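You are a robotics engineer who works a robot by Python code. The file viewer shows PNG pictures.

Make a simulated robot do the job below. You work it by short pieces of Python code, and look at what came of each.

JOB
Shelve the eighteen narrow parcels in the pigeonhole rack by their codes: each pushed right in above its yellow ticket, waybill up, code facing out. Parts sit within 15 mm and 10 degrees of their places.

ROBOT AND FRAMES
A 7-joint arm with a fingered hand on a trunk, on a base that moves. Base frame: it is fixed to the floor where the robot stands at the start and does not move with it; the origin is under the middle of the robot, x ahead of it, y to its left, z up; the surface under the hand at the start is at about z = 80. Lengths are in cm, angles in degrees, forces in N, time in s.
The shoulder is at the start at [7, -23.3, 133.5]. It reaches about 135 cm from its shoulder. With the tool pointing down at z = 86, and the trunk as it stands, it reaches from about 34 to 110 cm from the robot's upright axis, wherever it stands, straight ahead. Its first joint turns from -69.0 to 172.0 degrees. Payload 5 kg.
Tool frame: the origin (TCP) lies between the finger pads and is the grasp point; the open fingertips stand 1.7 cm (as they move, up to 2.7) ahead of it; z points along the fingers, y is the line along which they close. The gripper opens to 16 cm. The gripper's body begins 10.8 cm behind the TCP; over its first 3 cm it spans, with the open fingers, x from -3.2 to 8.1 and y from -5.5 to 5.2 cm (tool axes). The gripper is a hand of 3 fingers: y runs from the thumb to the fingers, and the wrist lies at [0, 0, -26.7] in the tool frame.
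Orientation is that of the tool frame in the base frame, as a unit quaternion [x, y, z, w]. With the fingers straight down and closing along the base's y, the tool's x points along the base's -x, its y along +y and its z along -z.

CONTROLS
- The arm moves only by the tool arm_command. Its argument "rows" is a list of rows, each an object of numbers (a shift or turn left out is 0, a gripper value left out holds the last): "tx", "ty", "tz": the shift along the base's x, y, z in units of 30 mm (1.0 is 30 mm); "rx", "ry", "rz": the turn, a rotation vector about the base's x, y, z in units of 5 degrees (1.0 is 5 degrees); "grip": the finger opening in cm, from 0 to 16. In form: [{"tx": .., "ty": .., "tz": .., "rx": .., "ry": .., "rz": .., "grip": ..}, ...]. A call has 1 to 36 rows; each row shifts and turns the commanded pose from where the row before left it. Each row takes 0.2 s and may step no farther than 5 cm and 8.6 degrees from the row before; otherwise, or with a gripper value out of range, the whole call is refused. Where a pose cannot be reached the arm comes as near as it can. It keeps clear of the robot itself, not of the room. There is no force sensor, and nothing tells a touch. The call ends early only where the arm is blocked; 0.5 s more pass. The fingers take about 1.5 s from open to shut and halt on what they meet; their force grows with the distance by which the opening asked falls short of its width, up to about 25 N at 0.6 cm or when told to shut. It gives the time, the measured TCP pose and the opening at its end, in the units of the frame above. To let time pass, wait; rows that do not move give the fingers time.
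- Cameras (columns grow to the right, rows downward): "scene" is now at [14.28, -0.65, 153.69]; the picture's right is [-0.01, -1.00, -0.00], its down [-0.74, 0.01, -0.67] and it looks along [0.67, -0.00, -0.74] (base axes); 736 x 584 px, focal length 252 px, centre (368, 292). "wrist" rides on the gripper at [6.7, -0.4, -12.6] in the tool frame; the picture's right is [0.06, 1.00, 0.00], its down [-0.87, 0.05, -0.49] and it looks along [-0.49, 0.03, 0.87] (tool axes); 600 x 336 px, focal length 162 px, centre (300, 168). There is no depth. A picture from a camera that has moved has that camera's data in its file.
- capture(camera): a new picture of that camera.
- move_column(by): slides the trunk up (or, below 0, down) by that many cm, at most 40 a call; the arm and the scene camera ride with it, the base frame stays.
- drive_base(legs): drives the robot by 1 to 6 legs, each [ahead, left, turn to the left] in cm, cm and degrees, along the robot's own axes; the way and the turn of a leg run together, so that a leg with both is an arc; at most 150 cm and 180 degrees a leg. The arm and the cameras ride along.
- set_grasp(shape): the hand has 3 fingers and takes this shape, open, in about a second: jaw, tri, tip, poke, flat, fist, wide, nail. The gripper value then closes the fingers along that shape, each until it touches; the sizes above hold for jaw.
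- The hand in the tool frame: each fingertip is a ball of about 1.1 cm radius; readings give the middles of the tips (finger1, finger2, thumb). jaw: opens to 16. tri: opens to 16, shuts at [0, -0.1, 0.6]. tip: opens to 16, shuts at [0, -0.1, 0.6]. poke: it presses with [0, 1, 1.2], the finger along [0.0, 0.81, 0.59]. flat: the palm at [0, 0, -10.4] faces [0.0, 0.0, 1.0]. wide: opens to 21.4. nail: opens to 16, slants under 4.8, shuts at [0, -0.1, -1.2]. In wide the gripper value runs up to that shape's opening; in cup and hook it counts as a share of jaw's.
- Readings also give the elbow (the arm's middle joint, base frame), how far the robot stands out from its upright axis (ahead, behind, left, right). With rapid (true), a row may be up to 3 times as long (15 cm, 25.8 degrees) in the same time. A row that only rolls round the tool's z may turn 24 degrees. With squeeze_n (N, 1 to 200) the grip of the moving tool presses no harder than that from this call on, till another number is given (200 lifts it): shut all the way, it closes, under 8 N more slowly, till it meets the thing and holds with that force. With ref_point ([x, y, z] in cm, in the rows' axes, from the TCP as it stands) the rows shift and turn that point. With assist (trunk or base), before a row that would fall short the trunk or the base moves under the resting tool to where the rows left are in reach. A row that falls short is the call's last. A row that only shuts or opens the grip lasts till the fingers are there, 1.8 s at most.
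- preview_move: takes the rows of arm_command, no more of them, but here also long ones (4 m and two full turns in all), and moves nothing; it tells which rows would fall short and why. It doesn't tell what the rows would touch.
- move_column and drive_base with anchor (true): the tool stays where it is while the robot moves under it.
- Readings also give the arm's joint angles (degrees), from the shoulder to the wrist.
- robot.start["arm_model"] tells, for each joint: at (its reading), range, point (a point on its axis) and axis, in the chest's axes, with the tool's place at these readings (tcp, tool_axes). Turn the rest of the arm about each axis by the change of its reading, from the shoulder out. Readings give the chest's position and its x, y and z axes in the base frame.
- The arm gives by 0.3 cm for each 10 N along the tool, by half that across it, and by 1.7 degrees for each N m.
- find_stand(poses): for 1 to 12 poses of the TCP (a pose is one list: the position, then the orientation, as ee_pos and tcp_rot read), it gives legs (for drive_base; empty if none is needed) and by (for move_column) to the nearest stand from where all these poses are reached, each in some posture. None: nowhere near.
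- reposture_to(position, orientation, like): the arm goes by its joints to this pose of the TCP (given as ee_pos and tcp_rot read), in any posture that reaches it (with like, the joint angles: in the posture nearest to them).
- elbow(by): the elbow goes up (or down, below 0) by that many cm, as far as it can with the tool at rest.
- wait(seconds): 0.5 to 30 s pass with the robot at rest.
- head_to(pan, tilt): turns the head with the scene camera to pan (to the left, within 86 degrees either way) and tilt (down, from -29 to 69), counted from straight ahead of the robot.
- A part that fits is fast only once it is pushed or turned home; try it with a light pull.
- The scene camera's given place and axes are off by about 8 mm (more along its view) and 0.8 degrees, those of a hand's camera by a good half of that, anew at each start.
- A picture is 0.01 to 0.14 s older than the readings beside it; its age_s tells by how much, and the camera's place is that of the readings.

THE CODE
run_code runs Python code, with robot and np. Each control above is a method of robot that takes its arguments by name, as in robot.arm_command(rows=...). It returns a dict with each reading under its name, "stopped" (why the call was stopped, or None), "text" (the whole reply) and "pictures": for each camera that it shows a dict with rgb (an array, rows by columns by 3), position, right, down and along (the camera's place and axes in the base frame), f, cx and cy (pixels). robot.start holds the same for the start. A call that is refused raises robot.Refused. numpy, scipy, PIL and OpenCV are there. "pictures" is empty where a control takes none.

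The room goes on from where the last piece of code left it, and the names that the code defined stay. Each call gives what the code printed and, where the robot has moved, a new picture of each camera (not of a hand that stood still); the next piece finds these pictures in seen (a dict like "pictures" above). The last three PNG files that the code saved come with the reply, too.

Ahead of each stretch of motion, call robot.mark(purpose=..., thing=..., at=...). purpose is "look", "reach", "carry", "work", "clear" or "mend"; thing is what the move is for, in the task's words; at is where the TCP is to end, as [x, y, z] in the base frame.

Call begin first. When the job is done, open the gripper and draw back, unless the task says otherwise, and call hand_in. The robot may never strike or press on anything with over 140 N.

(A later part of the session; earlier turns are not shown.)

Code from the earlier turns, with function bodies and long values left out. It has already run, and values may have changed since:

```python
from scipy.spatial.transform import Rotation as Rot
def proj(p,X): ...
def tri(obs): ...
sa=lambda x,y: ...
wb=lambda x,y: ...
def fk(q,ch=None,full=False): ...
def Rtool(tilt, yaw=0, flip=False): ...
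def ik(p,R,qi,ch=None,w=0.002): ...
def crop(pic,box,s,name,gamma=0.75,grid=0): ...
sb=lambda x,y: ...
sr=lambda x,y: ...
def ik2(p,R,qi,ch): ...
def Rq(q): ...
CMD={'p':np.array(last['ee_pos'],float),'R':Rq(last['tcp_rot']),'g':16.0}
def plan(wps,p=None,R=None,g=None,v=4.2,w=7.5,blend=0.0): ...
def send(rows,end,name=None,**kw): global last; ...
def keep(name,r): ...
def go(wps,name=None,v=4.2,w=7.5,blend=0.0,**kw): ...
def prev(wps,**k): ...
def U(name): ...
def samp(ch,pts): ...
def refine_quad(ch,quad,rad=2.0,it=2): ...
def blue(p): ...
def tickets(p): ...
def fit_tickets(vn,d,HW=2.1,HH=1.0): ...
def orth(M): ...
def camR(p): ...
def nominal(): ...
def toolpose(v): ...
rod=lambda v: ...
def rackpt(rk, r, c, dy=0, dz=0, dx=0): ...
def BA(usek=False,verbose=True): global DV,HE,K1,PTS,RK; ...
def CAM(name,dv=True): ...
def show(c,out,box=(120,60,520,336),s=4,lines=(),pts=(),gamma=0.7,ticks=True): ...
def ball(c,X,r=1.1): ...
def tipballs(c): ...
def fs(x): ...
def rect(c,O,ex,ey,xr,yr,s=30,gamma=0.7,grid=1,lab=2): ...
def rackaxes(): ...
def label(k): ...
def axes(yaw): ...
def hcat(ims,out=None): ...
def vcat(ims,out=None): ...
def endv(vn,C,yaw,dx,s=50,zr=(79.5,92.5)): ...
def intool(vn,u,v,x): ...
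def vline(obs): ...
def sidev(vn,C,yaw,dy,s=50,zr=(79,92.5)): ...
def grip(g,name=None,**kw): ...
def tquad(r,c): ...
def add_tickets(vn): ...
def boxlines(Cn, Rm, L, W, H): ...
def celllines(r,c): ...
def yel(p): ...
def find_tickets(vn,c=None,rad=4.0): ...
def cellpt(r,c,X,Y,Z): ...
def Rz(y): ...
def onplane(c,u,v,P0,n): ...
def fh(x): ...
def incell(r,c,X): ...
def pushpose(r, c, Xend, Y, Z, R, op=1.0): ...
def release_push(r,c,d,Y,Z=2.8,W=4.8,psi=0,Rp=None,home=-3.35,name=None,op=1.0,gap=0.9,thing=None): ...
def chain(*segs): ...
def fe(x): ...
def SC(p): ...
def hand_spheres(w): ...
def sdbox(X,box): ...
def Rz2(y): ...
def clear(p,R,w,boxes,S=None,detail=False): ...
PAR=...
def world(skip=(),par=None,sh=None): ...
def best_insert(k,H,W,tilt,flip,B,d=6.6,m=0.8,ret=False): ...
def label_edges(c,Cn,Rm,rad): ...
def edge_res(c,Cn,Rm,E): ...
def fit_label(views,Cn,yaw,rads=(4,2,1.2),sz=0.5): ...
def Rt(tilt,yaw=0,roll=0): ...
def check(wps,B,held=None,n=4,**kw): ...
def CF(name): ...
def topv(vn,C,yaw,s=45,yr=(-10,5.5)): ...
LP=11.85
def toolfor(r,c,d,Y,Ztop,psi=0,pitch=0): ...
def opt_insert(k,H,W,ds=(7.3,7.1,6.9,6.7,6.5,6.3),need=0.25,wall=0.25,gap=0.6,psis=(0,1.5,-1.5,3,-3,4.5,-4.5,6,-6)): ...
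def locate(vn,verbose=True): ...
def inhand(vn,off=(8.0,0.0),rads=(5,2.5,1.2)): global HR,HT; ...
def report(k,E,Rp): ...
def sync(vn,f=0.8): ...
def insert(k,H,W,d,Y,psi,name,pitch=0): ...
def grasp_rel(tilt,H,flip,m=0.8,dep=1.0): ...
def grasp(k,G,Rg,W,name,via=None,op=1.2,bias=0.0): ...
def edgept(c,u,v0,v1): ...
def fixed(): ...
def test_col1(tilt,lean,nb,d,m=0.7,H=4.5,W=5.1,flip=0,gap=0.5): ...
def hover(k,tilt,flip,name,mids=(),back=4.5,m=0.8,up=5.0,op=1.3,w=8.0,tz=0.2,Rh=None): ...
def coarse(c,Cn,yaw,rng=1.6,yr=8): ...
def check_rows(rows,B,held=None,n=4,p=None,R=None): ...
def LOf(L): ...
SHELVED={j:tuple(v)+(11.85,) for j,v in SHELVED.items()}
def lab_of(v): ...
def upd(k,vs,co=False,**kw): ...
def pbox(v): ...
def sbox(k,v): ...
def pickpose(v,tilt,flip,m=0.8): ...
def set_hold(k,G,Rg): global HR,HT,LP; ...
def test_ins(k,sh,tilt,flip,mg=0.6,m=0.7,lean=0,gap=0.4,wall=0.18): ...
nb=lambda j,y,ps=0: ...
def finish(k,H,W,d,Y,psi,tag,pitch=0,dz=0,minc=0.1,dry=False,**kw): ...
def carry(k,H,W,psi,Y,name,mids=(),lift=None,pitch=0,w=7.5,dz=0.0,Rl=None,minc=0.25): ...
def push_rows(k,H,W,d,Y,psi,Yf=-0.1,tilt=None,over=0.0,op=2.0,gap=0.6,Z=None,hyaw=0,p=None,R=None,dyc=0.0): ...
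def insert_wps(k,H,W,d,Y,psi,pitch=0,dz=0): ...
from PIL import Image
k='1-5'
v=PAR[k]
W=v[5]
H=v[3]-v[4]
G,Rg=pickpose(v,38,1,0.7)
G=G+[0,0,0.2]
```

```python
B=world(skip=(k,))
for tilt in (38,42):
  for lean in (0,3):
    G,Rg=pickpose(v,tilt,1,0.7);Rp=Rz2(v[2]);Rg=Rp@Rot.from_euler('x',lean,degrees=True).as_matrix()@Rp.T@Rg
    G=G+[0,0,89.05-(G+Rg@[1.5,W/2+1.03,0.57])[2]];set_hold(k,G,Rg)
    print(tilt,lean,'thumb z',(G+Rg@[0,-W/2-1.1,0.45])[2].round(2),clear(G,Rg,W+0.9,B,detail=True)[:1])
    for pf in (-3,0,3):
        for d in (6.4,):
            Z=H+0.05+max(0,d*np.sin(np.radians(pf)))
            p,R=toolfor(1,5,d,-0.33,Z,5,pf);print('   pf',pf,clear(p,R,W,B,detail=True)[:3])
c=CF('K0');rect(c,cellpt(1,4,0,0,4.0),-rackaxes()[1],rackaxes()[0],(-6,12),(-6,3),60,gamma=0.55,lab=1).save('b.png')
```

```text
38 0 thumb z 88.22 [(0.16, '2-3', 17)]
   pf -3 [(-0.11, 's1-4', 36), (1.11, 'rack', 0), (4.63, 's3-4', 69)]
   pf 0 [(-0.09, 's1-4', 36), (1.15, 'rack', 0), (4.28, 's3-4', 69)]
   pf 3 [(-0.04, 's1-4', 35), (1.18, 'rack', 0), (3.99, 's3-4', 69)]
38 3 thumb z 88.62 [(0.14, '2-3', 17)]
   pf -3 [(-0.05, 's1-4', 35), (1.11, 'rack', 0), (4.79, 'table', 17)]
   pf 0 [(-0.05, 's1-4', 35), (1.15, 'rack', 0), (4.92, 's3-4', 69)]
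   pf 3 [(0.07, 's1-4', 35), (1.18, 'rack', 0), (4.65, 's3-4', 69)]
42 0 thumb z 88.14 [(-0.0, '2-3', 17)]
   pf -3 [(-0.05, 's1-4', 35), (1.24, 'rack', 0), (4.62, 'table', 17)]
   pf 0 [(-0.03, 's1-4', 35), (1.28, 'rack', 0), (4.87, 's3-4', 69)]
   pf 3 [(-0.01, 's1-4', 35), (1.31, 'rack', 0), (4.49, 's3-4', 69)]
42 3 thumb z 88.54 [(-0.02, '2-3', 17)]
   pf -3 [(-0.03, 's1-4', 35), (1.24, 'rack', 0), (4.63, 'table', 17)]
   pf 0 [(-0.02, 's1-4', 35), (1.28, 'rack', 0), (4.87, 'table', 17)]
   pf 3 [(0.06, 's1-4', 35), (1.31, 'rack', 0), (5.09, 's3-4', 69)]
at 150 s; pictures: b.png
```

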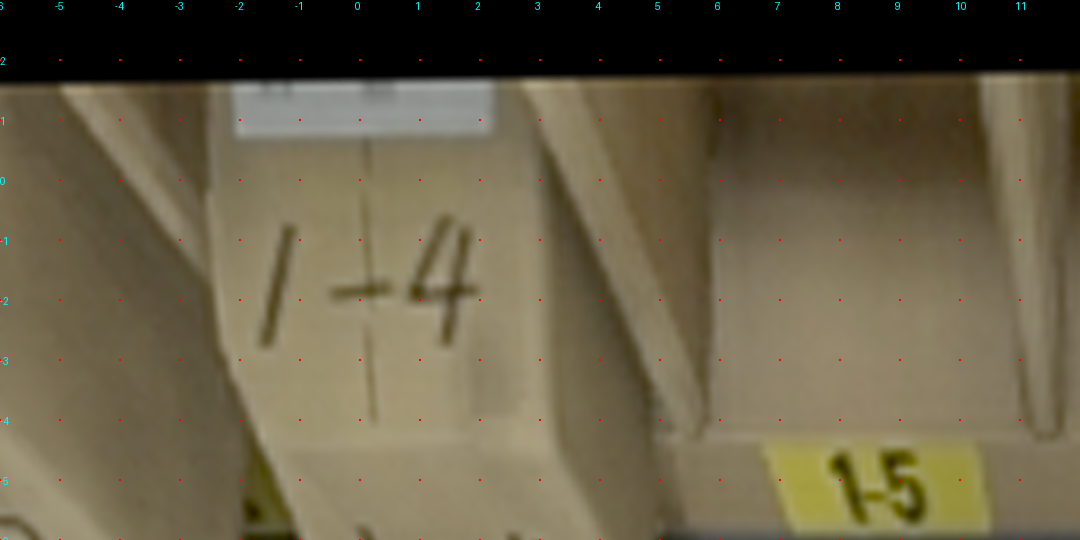

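```python
G,Rg=pickpose(v,38,1,0.7);Rp=Rz2(v[2]);Rg=Rp@Rot.from_euler('x',2,degrees=True).as_matrix()@Rp.T@Rg
G=G+[0,0,89.03-(G+Rg@[1.5,W/2+1.03,0.57])[2]];set_hold(k,G,Rg);print(G,clear(G,Rg,W+1.1,B,detail=True))
r=grasp(k,G,Rg,W,'K1',op=1.1)
show(CF('K1'),'a.png',(150,0,450,336),3,gamma=0.6)
```

```text
[ 68.05 -16.14  88.69] [(0.12, '2-3', 17), (1.96, '3-1', 17), (2.63, '3-5', 34), (5.11, 'table', 17)]
K1 t 152.3 rows 5 ee [68.11, -16.18, 88.75] err [ 0.06 -0.04  0.06] [-0.26 -0.01 -0.31] open 5.31 q [84.4, 35.2, -117.2, 107.5, -47.3, -49.5, -110.7] 
[[1.48, 3.65, 0.61], [-1.52, 3.75, 0.56], [0.0, -3.78, 0.3]]
at 152 s; pictures: scene, wrist, a.png
```

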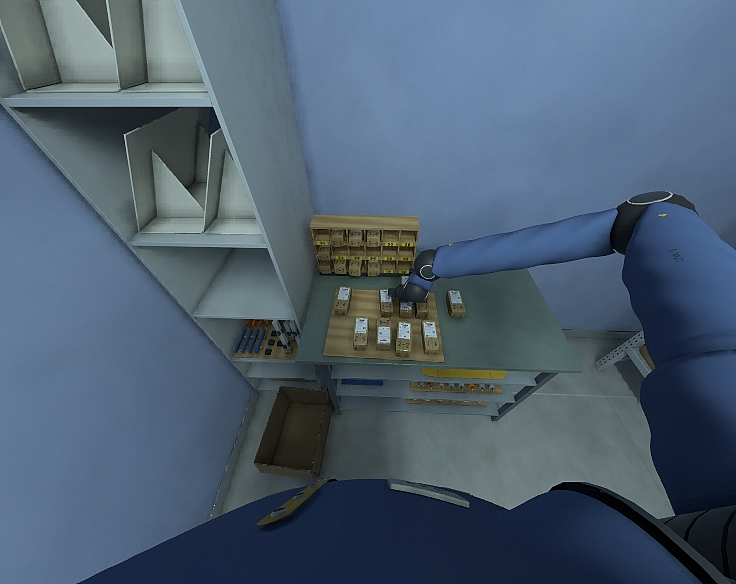

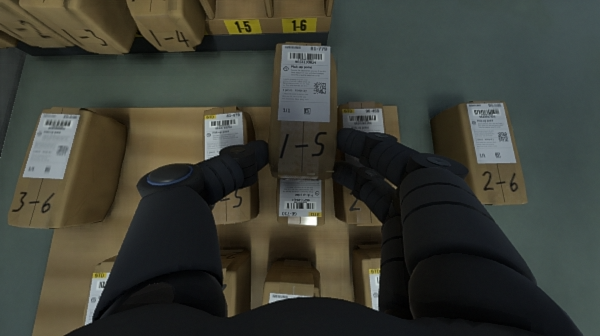

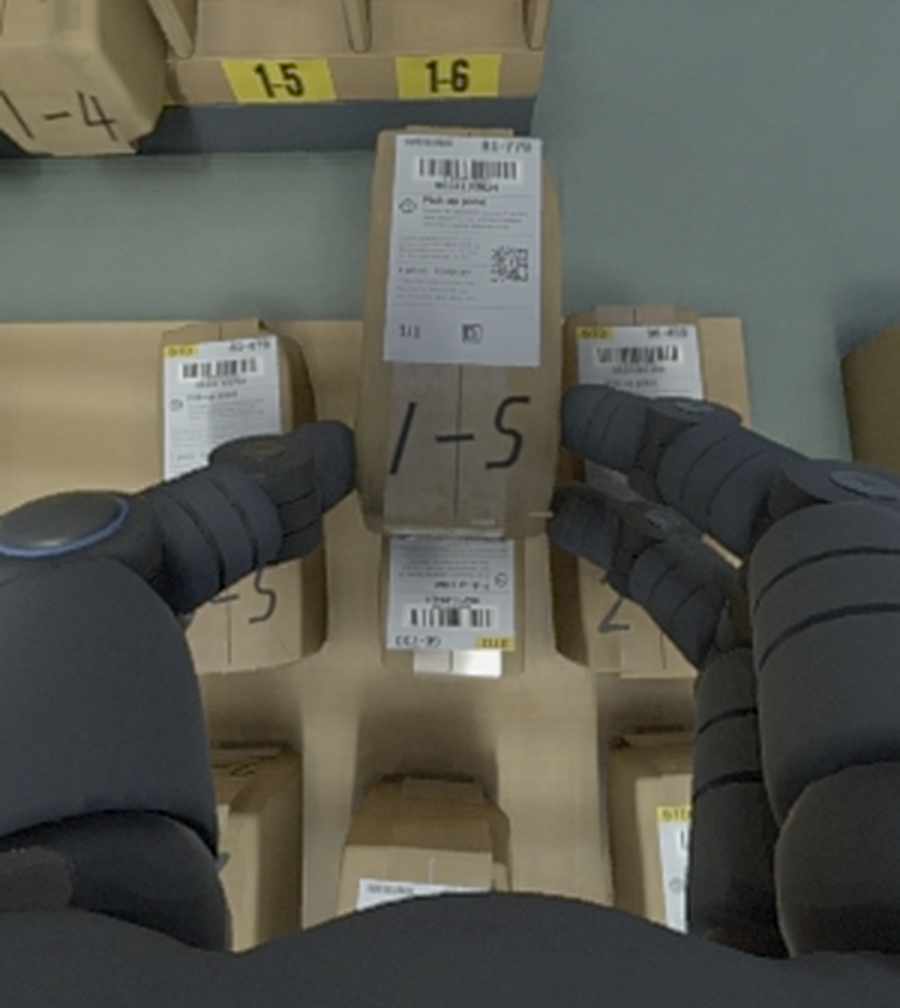

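```python
carry(k,H,W,4.5,-0.3,'K2',lift=[0.8,0.3,1.8],pitch=0,dz=0.1)
```

```text
rows 5 clearance [((0.08, 0), 'P3-1'), ((0.43, 0), '2-3'), ((0.95, 4), 'P3-5'), ((1.23, 0), 'P2-3'), ((1.64, 4), '3-1'), ((1.68, 4), 'Prack')]
K2 t 153.9 rows 5 ee [74.96, -10.68, 89.55] err [-0.01  0.01  0.11] [ 0.01  0.01 -0.11] open 5.28 q [86.2, 30.9, -117.6, 99.6, -39.4, -41.0, -123.5] 
[[1.48, 3.65, 0.61], [-1.52, 3.75, 0.56], [-0.01, -3.67, 0.41]]
K2 tickets 1 dv [0. 0. 0. 0. 0. 0.] tp-cmd [ 0.02 -0.09  0.16] [ 0.01  0.   -0.06]
in hand: change [ 0.03 -0.04 -0.15 -0.04  0.6   0.31] pts 48 res 0.08
end top [-13.56  -1.49   5.48] nose top [-1.75 -0.51  5.36] rpy [-0.02  0.6   4.76]
at 154 s; pictures: scene, wrist, a.png
```

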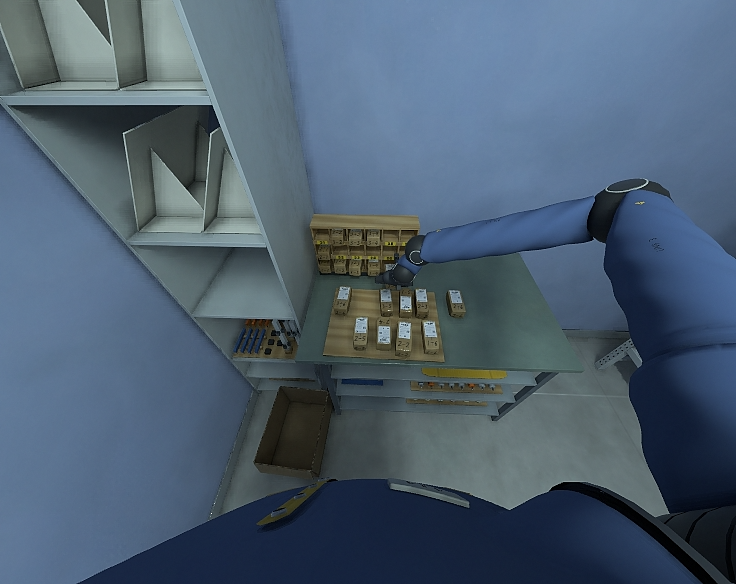

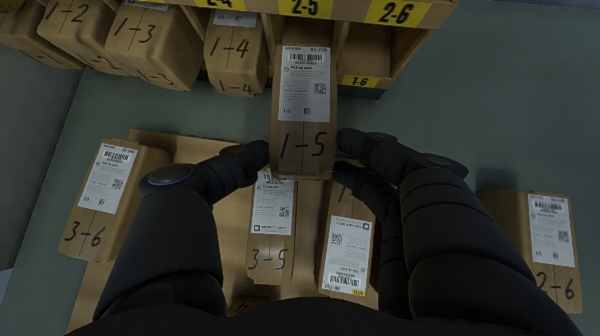

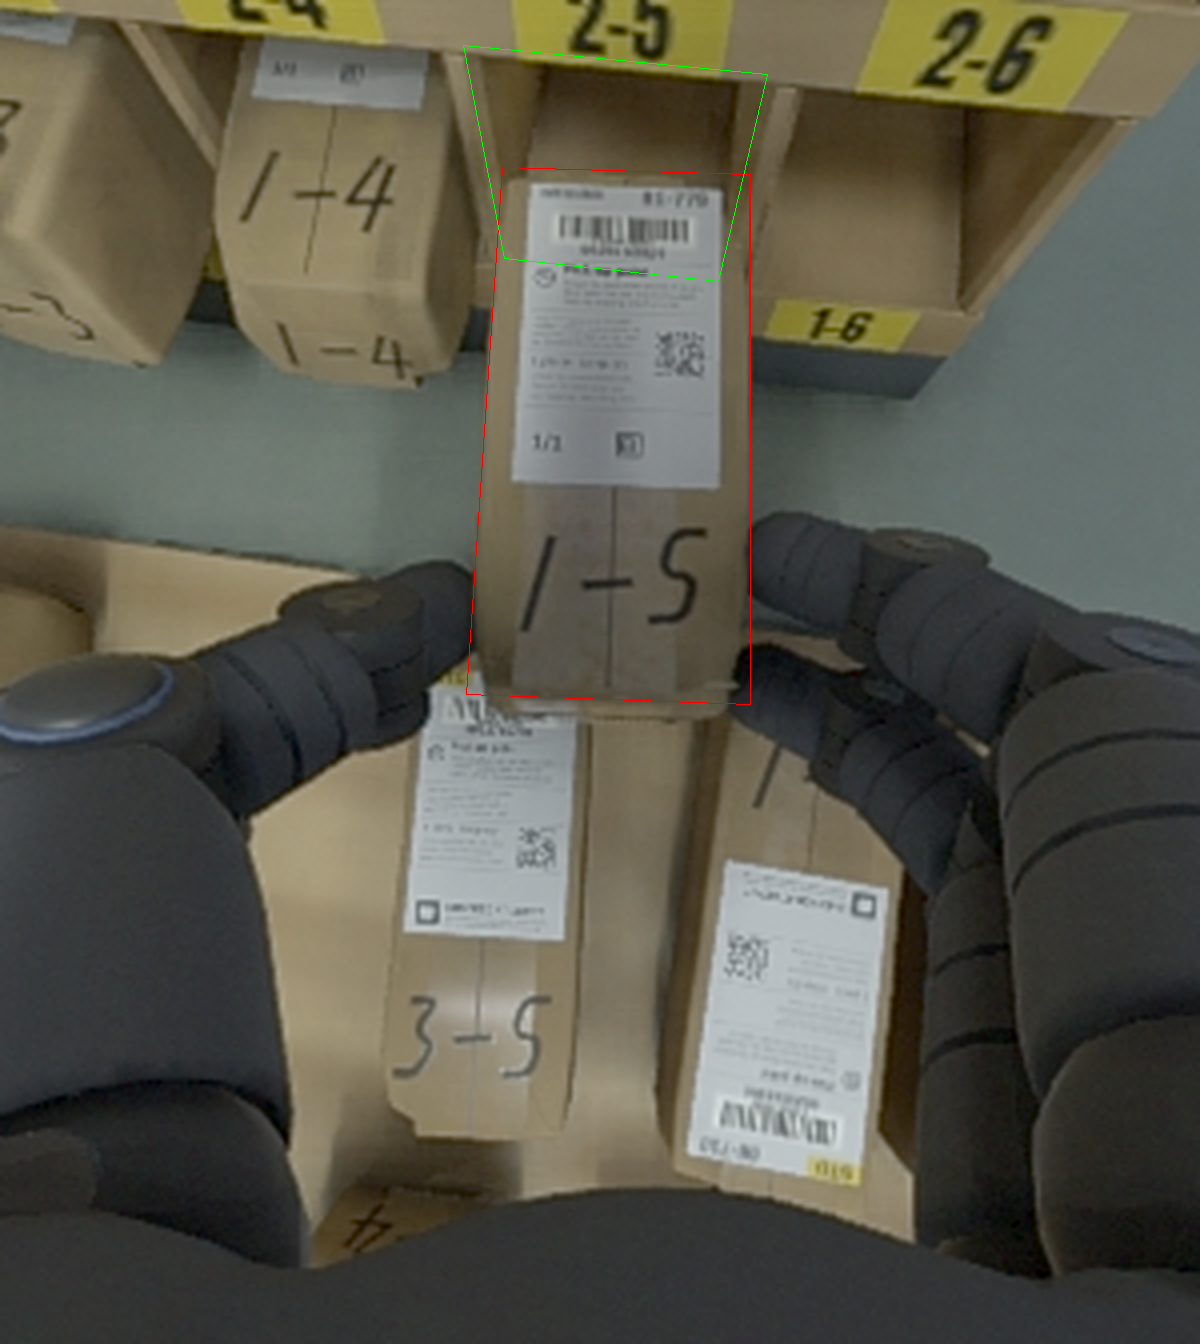

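```python
sc=SC(seen['scene'])
upd('3-1',['K2',sc],co=True,sz=0.5);print(PAR['3-1'])
v35=list(PAR['3-5']);upd('3-5',['K2',sc],sz=0.5);print(PAR['3-5'],v35)
hcat([topv('K2',*lab_of(PAR['3-1']),s=50),topv('K2',*lab_of(PAR['3-5']),s=50)],'a.png')
PF=0;finish(k,H,W,6.5,-0.3,4.5,'K',dry=True,Yf=0.25,over=-0.15,gap=0.45)
```

```text
3-1 label [ 66.38 -16.02  85.58 174.71] pts [48, 34] med res [0.11, 0.33]
[68.45204074454136, -16.207951189455336, 174.7108602815762, 85.58012055787532, 81.05, 5.2, 12.7]
3-5 label [71.09 -7.96 84.96  1.31] pts [36, 46] med res [0.11, 0.53]
[69.00299396090257, -8.00713000974326, 1.310724791552224, 84.95657898592954, 81.05, 4.85, 12.7] [69.0273399402963, -7.897058310702533, 1.1170268368659881, 85.00650387841166, 81.05, 4.85, 12.7]
rows 6 clearance [((-4.49, 3), 'Prack'), ((-0.09, 5), 's1-4'), ((0.67, 0), 'P3-1'), ((0.81, 1), 'P3-5'), ((1.13, 5), 'rack'), ((1.39, 0), '3-1')]
rows 12 clearance [((-0.39, 0), 's1-4'), ((1.11, 0), 'rack'), ((1.45, 6), '3-5'), ((1.59, 5), '3-1'), ((3.85, 6), 'table'), ((4.01, 11), 's3-4')]
at 154 s; pictures: a.png
```

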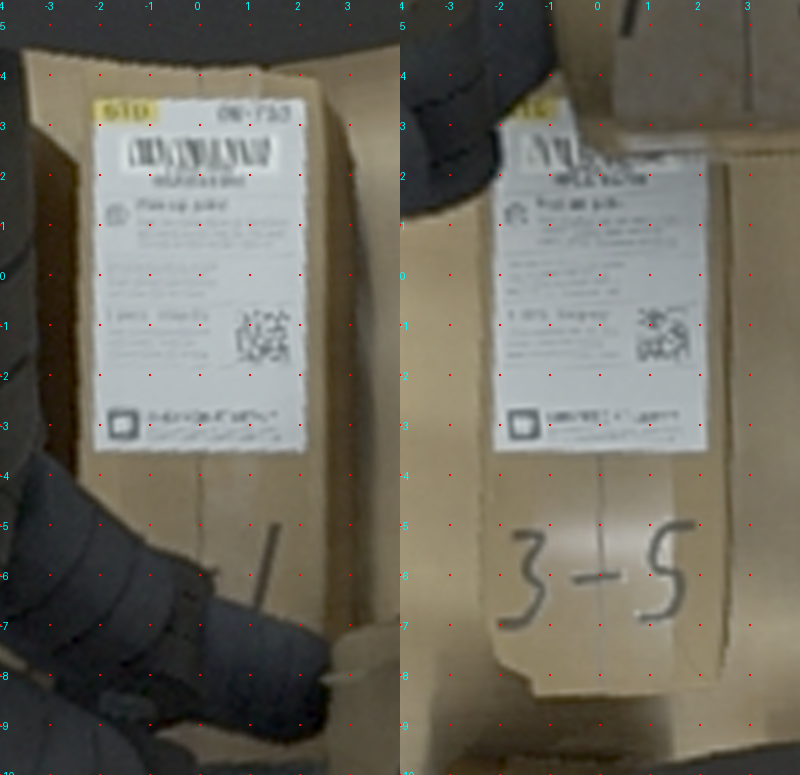

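```python
def push_rows(k,H,W,d,Y,psi,Yf=-0.1,tilt=None,over=0.0,op=2.0,gap=0.6,Z=None,hyaw=0,p=None,R=None,dyc=0.0,sh=0.0):
    r,c=int(k[0]),int(k[2]);p=CMD['p'] if p is None else p;R=CMD['R'] if R is None else R;a,b=axes(RK[3]+psi);Z=min(2.8,H-1.1) if Z is None else Z
    flip=R[1,1]<0;Rp=Rtool(40 if tilt is None else tilt,RK[3]+hyaw,flip);home=8.42-LP+over
    Yt=Y-(LP-d)*np.sin(np.radians(psi));Xe=d-LP
    front=max((p+R@[s*1.5,W/2+1.3,0.6]-cellpt(r,c,Xe,Yt,0))@a for s in (1,-1))+1.0
    pre=pushpose(r,c,Xe-0.65,Yt+dyc,Z,Rp,op);mid=pushpose(r,c,Xe-0.2,Yt+dyc,Z,Rp,op);fin=pushpose(r,c,home,Yf+dyc,Z,Rp,op)
    r0=[dict(grip=float(W+gap))] if not sh else [dict(grip=float(W+gap),tx=float(sh*b[0]/3),ty=float(sh*b[1]/3)),dict(grip=float(W+gap))]
    p=p+sh*b
    r1,e=plan([(p-a*(front+0.7),R,None,2.6)],p,R,W+gap);r2,e=plan([(pre,Rp,op,2.0)],*e);r3,end=plan([(mid,Rp,op,0.8),(fin,Rp,op,0.9)],*e)
    return r0+r1+r2+r3,end
PAR['3-1'][5]=4.95
H=4.25;PF=0;finish(k,H,W,6.55,-0.3,4.5,'K',Yf=0.2,over=-0.15,gap=0.45,sh=-0.12,minc=-0.45)
```

```text
rows 6 clearance [((-4.49, 3), 'Prack'), ((-0.17, 5), 's1-4'), ((0.88, 1), 'P3-5'), ((0.91, 0), 'P3-1'), ((1.08, 5), 'rack'), ((1.24, 0), '3-1')]
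rows 12 clearance [((-0.39, 0), 's1-4'), ((1.05, 1), 'rack'), ((1.49, 7), '3-5'), ((1.61, 6), '3-1'), ((3.85, 7), 'table'), ((4.03, 11), 's3-4')]
K3 t 155.4 rows 6 ee [83.36, -10.35, 88.18] err [ 0.07  0.01 -0.26] [0.14 0.14 0.38] open 5.28 q [85.0, 27.1, -117.0, 87.5, -35.7, -34.2, -129.2] 
K3 tickets 4 dv [-0.07  0.03  0.01 -0.05 -0.    0.05] tp-cmd [-0.03  0.03 -0.16] [0.05 0.17 0.34]
end top [-5.31 -0.7   4.15] nose top [6.5  0.3  4.11] rpy [0.06 0.17 4.84]
K4 t 158.3 rows 12 ee [80.98, -7.22, 87.29] err [-0.11  0.23 -0.02] [-0.12 -0.02  0.13] open 2.02 q [83.0, 23.5, -115.4, 88.3, -42.2, -42.1, -121.2] 
[[1.47, 1.75, 0.53], [-1.52, 1.99, 0.65], [0.0, -2.14, 0.47]]
K4 tickets 5 dv [-0.1   0.   -0.03 -0.01 -0.01  0.03] tp-cmd [-0.16  0.09  0.03] [-0.18 -0.07  0.18]
at 158 s; pictures: scene, wrist, a.png, b.png
```

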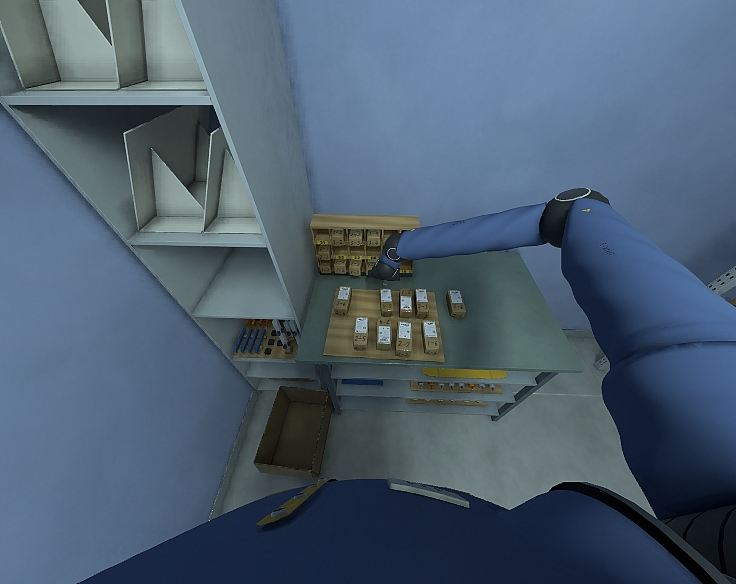

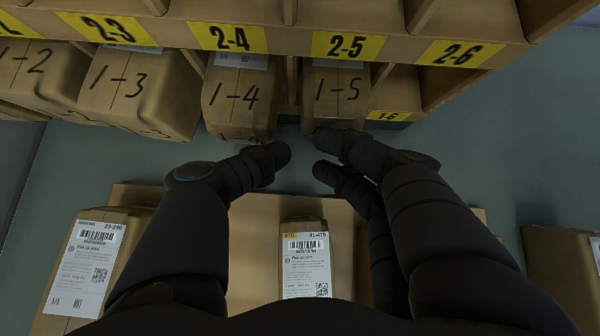

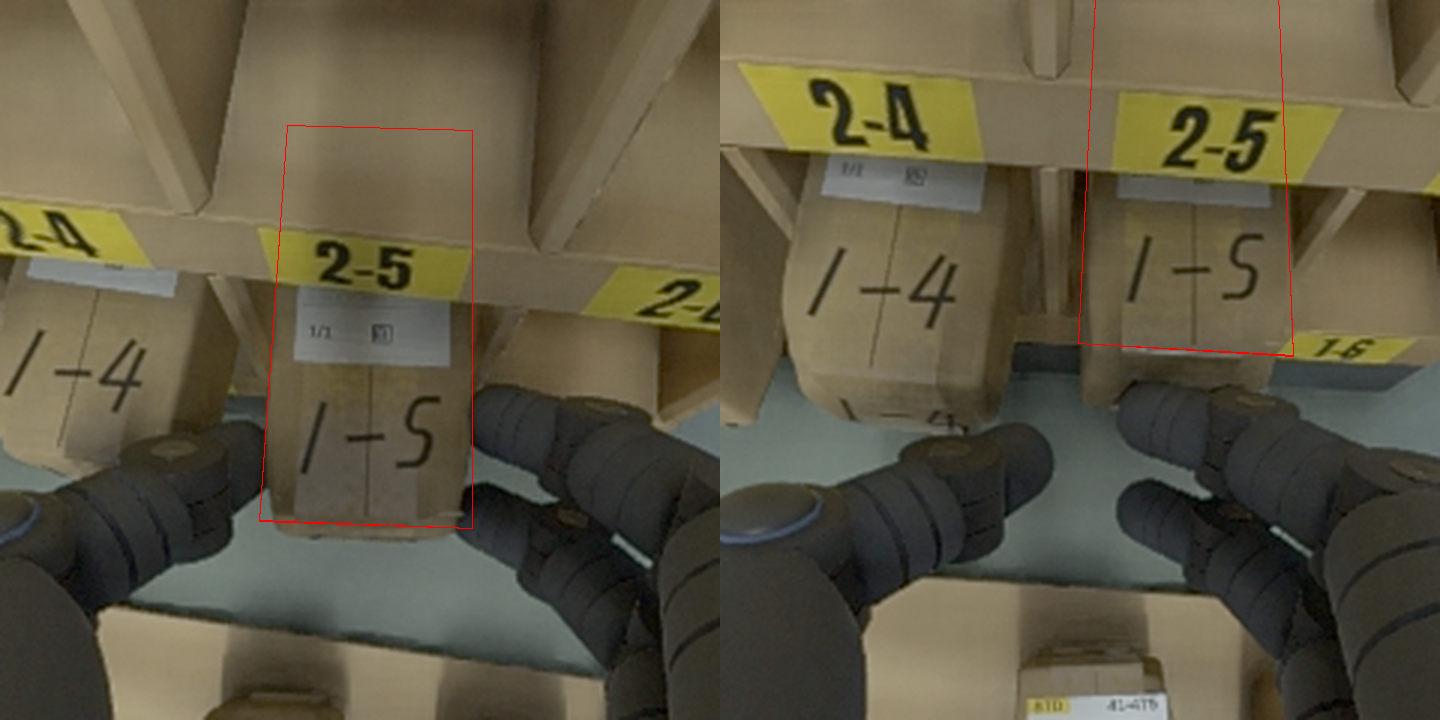

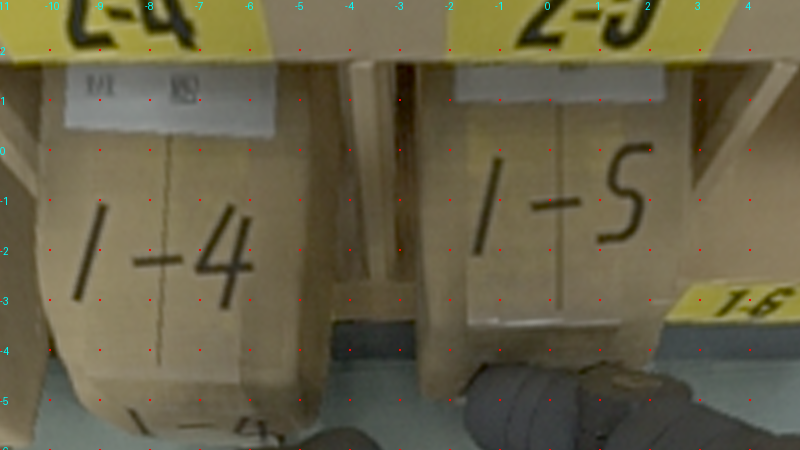

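```python
SHELVED['1-5']=(-0.2,0,4.2,5.45,11.85);SHELVED['1-4']=(0.3,-2.5,4.0,5.5,12.7)
rect(CF('K4'),cellpt(1,4,0,0,4.0),-rackaxes()[1],rackaxes()[0],(-11,5),(-6,3),50,gamma=0.55,lab=1).save('b.png')
k='1-6';v=PAR[k];print(test_ins(k,SHELVED,38,1))
hover(k,38,1,'L0',back=0,mids=[(CMD['p']+[-5,-0.5,3.5],None,2.5),(np.array([62,-16.,92.5]),None,None)])
```

```text
(0.7, 7.0, -0.53)
rows 12 clearance [((0.49, 0), 's1-5'), ((0.75, 0), 's1-4'), ((1.62, 10), '1-6'), ((2.28, 10), '2-2'), ((2.48, 1), '3-5'), ((3.27, 1), '3-1')]
L0 t 161.7 rows 12 ee [45.46, -23.49, 88.58] err [-0.02  0.09 -0.09] [-0.16 -0.06  0.07] open 6.27 q [79.0, 51.2, -122.7, 132.2, -39.5, -68.2, -121.2] 
L0 tickets 0 dv [0. 0. 0. 0. 0. 0.] tp-cmd [-0.02 -0.05 -0.05] [-0.08 -0.1   0.14]
1-6 label [ 53.86 -23.92  85.04  -2.18] pts [48] med res [0.11]
at 162 s; pictures: scene, wrist, b.png, a.png
```

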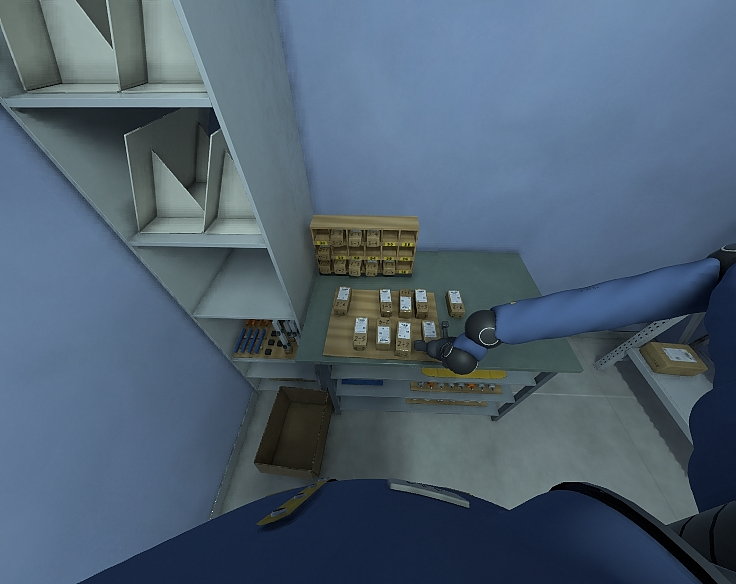

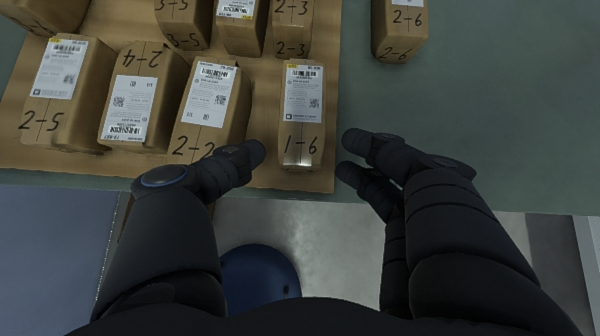

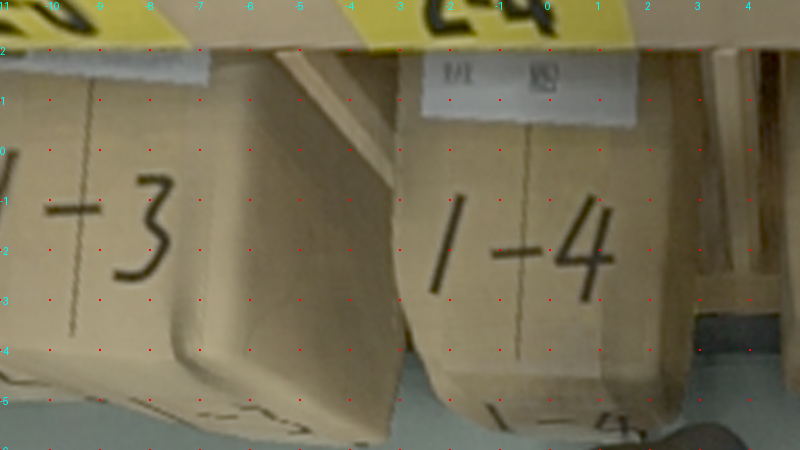

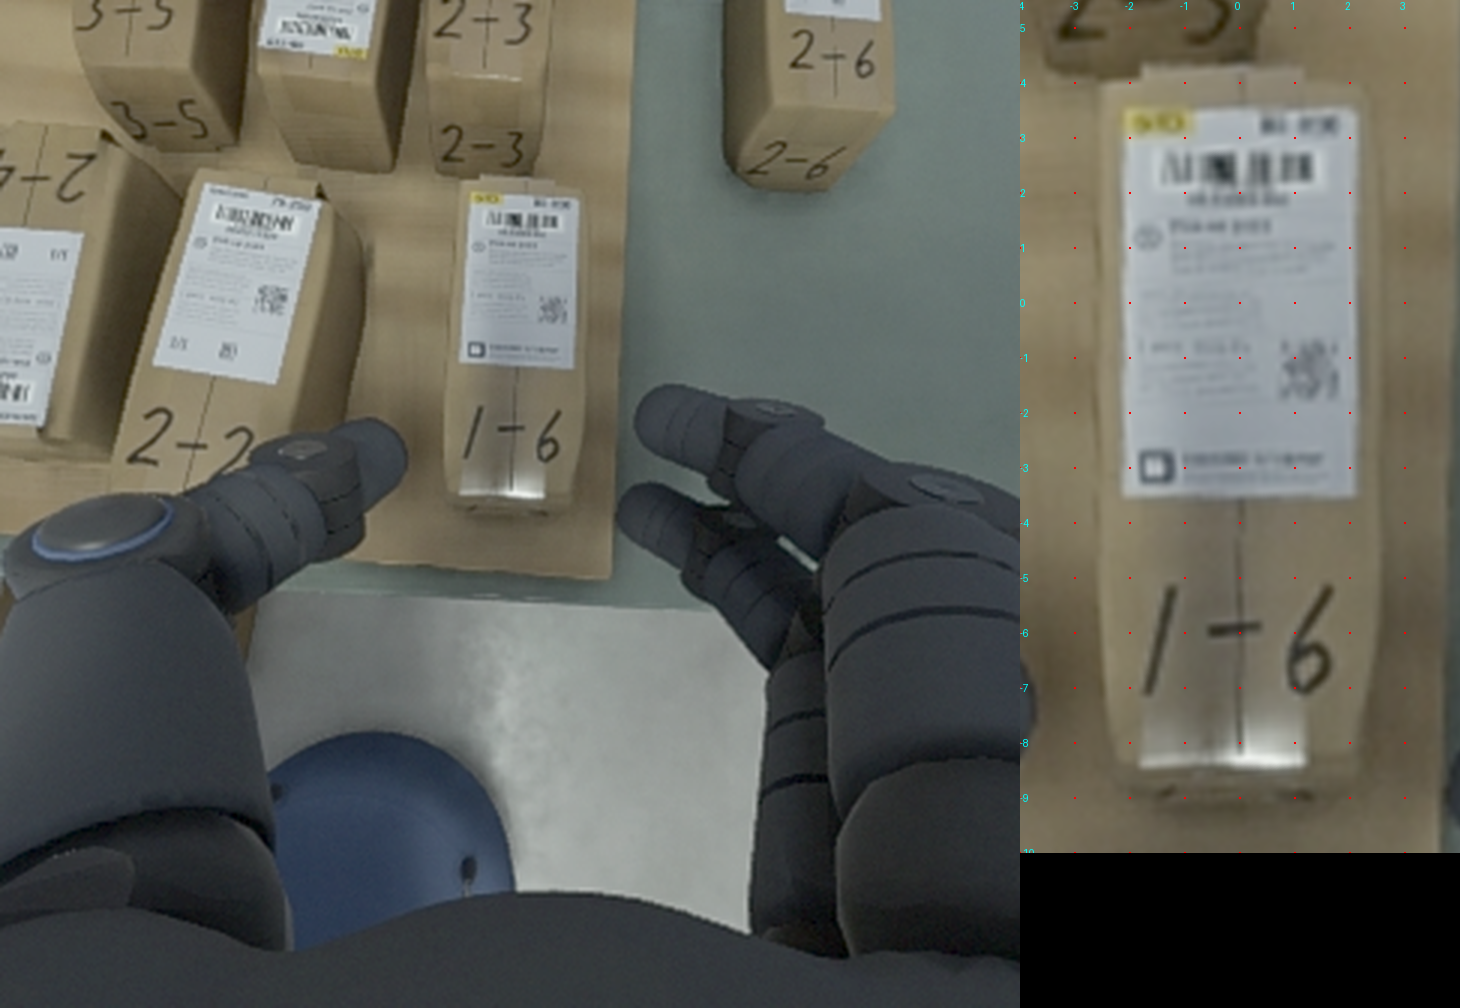

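```python
SHELVED['1-4']=(0.5,-2.5,4.0,5.5,12.7)
for kk in ('2-2','2-4','2-5'):
    old=list(PAR[kk]);upd(kk,['L0'],sz=0.1);print(np.round(old[:4],2),np.round(PAR[kk][:4],2))
v=PAR[k];W=v[5];H=v[3]-v[4];G,Rg=pickpose(v,38,1,0.8);set_hold(k,G,Rg)
print(H,clear(G,Rg,W+1.2,world(skip=(k,)),detail=True));opt_insert(k,H,W)
r=grasp(k,G,Rg,W,'L1',op=1.2)
```

```text
2-2 label [ 52.82 -14.    86.02  -8.4 ] pts [48] med res [0.05]
[ 50.65 -13.66  -8.43  86.07] [ 50.75 -13.7   -8.4   86.02]
2-4 label [ 51.07  -6.16  85.99 177.22] pts [48] med res [0.08]
[ 52.95  -6.31 177.33  85.99] [ 53.06  -6.26 177.22  85.99]
2-5 label [55.68  2.4  85.48 -3.39] pts [48] med res [0.07]
[53.47  2.47 -3.04 85.47] [53.6   2.53 -3.39 85.48]
3.985090518871772 [(0.25, 'table', 17), (0.88, '2-2', 42), (7.58, '2-4', 44), (12.38, '2-3', 0)]
d,psi,Y,clear [(7.3, 6, -0.47, 0.21), (7.1, 6, -0.4, 0.26), (6.9, 4.5, -0.47, 0.3), (6.7, 3, -0.48, 0.29), (6.5, 1.5, -0.48, 0.28), (6.3, 0, -0.48, 0.28)]
L1 t 164.0 rows 5 ee [47.08, -23.56, 83.7] err [0.02 0.1  0.03] [-0.16 -0.06  0.19] open 4.96 q [76.9, 50.1, -127.1, 126.8, -21.8, -67.0, -135.7] 
[[1.46, 3.39, 0.53], [-1.5, 3.37, 0.62], [-0.03, -3.71, 0.43]]
at 164 s; pictures: scene, wrist
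```

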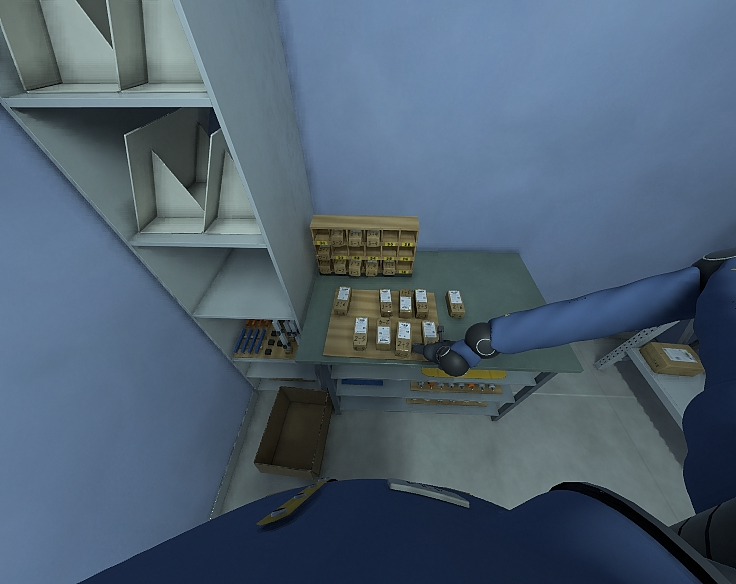

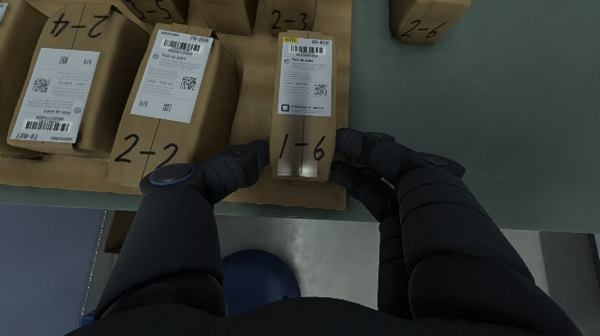

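```python
carry(k,H,W,4.5,-0.45,'L2',lift=[0.5,0,6.5],mids=[(np.array([60,-21.5,91.3]),None,None,4.2)],pitch=3,dz=0.25)
PF=0;finish(k,H,W,7.0,-0.45,4.5,'L',pitch=3,dz=0.25,dry=True,Yf=0.1,over=-0.15)
```

```text
rows 12 clearance [((0.21, 0), 'Ptable'), ((0.46, 0), 'table'), ((0.79, 11), 'P2-3'), ((1.05, 11), '2-3'), ((1.16, 11), 'P3-1'), ((1.27, 0), '2-2')]
L2 t 167.5 rows 12 ee [73.91, -18.03, 89.4] err [ 0.07  0.12 -0.02] [-0.08  0.09 -0.24] open 4.93 q [84.0, 37.8, -113.8, 100.7, -42.2, -39.1, -129.5] 
[[1.46, 3.39, 0.53], [-1.5, 3.37, 0.62], [-0.03, -3.71, 0.43]]
L2 tickets 0 dv [0. 0. 0. 0. 0. 0.] tp-cmd [ 0.12 -0.   -0.03] [-0.12  0.05 -0.22]
in hand: change [ 0.01  0.04 -0.07 -0.12  1.59 -0.24] pts 48 res 0.1
end top [-14.31  -1.53   5.74] nose top [-1.68 -0.64  4.72] rpy [-0.26  4.64  4.03]
rows 6 clearance [((-4.36, 4), 'Prack'), ((0.53, 1), 'P2-3'), ((0.56, 5), 's1-5'), ((0.84, 1), 'P3-1'), ((0.91, 1), '2-3'), ((1.33, 5), 'rack')]
rows 11 clearance [((0.24, 0), 's1-5'), ((0.89, 5), '2-3'), ((1.02, 6), '3-1'), ((1.34, 0), 'rack'), ((3.43, 6), '3-5'), ((3.85, 6), 'table')]
at 168 s; pictures: scene, wrist, a.png
```

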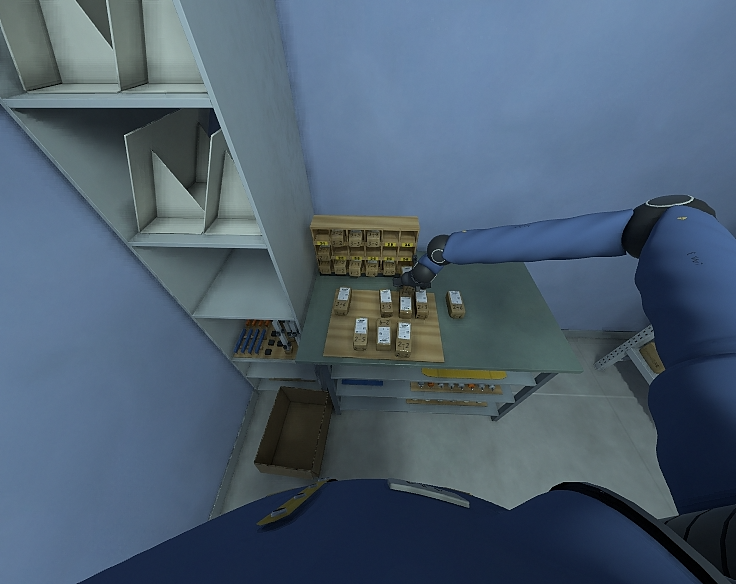

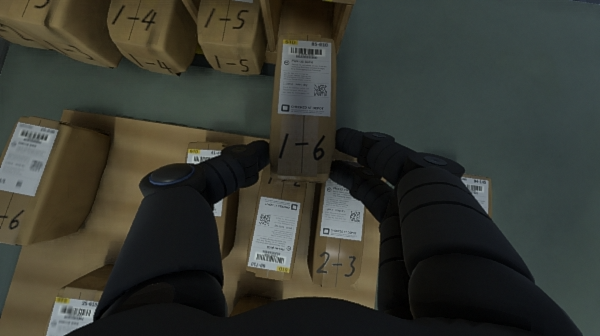

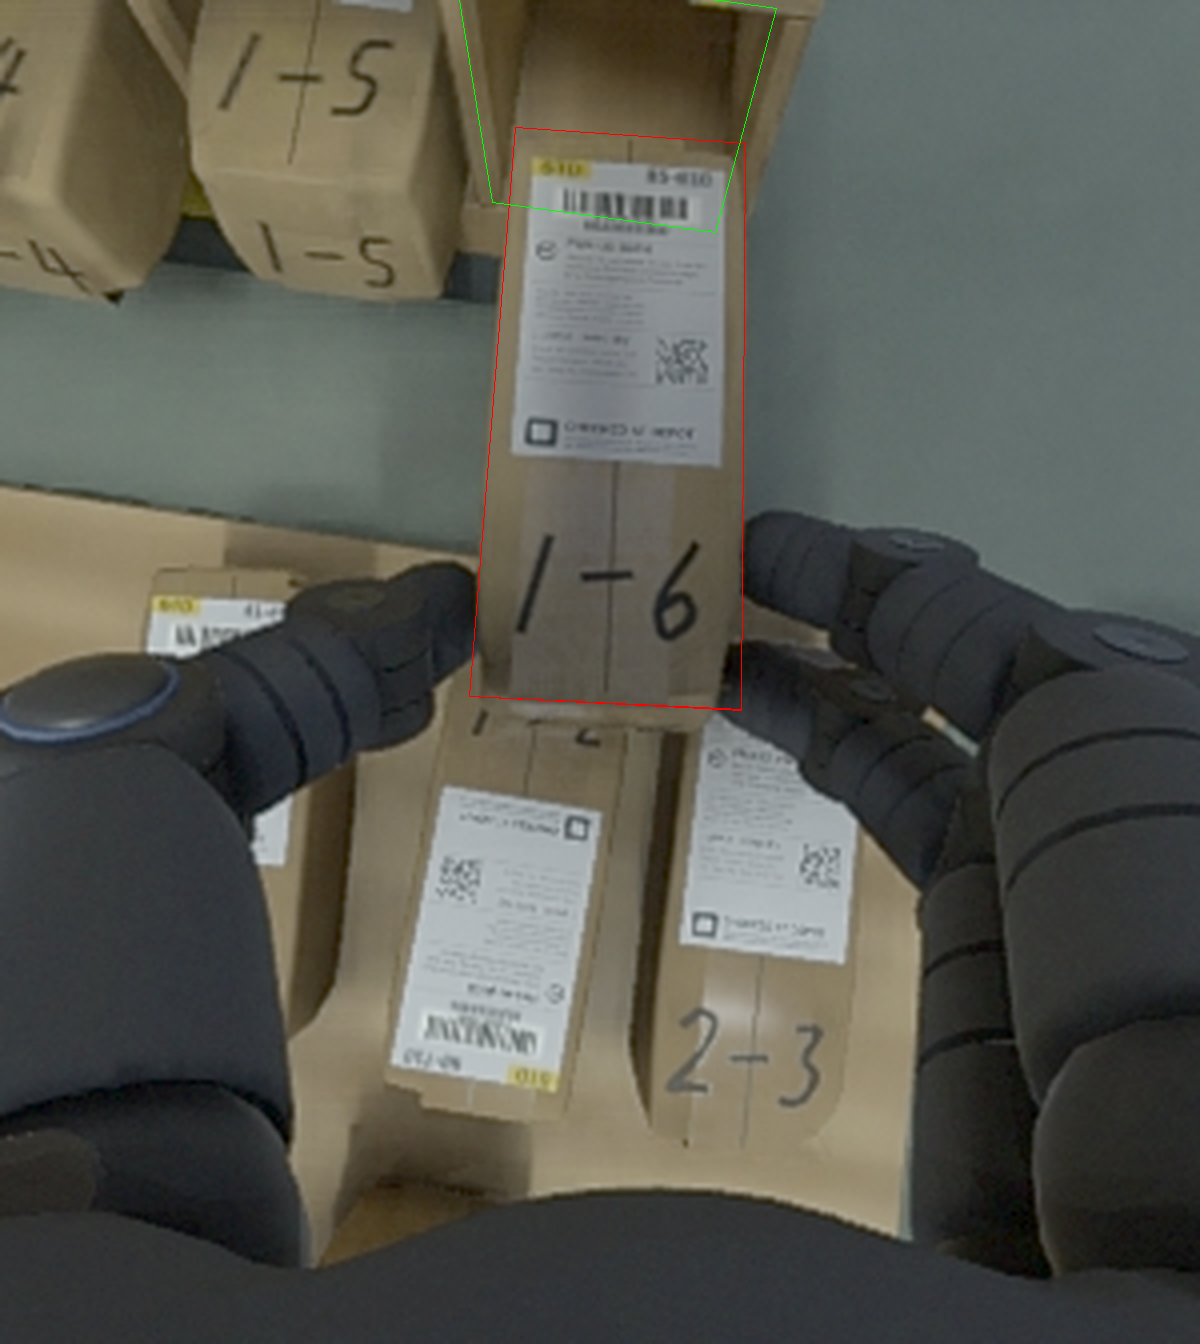

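```python
PF=0;finish(k,H,W,7.0,-0.45,4.5,'L',pitch=3,dz=0.25,Yf=0.1,over=-0.15)
```

```text
rows 6 clearance [((-4.36, 4), 'Prack'), ((0.53, 1), 'P2-3'), ((0.56, 5), 's1-5'), ((0.84, 1), 'P3-1'), ((0.91, 1), '2-3'), ((1.33, 5), 'rack')]
rows 11 clearance [((0.24, 0), 's1-5'), ((0.89, 5), '2-3'), ((1.02, 6), '3-1'), ((1.34, 0), 'rack'), ((3.43, 6), '3-5'), ((3.85, 6), 'table')]
L3 t 169.3 rows 6 ee [82.63, -17.78, 87.87] err [-0.08  0.09  0.06] [-0.14  0.17  0.18] open 4.93 q [82.2, 34.1, -114.1, 89.5, -33.2, -36.2, -138.1] 
L3 tickets 3 dv [ 0.    0.07 -0.02 -0.03  0.    0.02] tp-cmd [-0.13  0.08  0.06] [-0.18  0.26  0.14]
end top [-5.81 -0.82  4.1 ] nose top [6.85 0.21 4.04] rpy [-0.17  0.27  4.64]
L4 t 172.4 rows 11 ee [79.7, -14.54, 87.44] err [-0.22  0.25  0.13] [0.25 0.12 0.14] open 1.71 q [81.2, 31.8, -112.8, 92.5, -38.7, -42.7, -128.7] 
[[1.53, 1.39, 0.38], [-1.57, 1.77, 0.6], [0.0, -1.84, 0.37]]
L4 tickets 2 dv [-0.07  0.03 -0.06 -0.01  0.    0.01] tp-cmd [-0.32  0.2   0.11] [0.22 0.12 0.16]
at 173 s; pictures: scene, wrist, a.png, b.png
```

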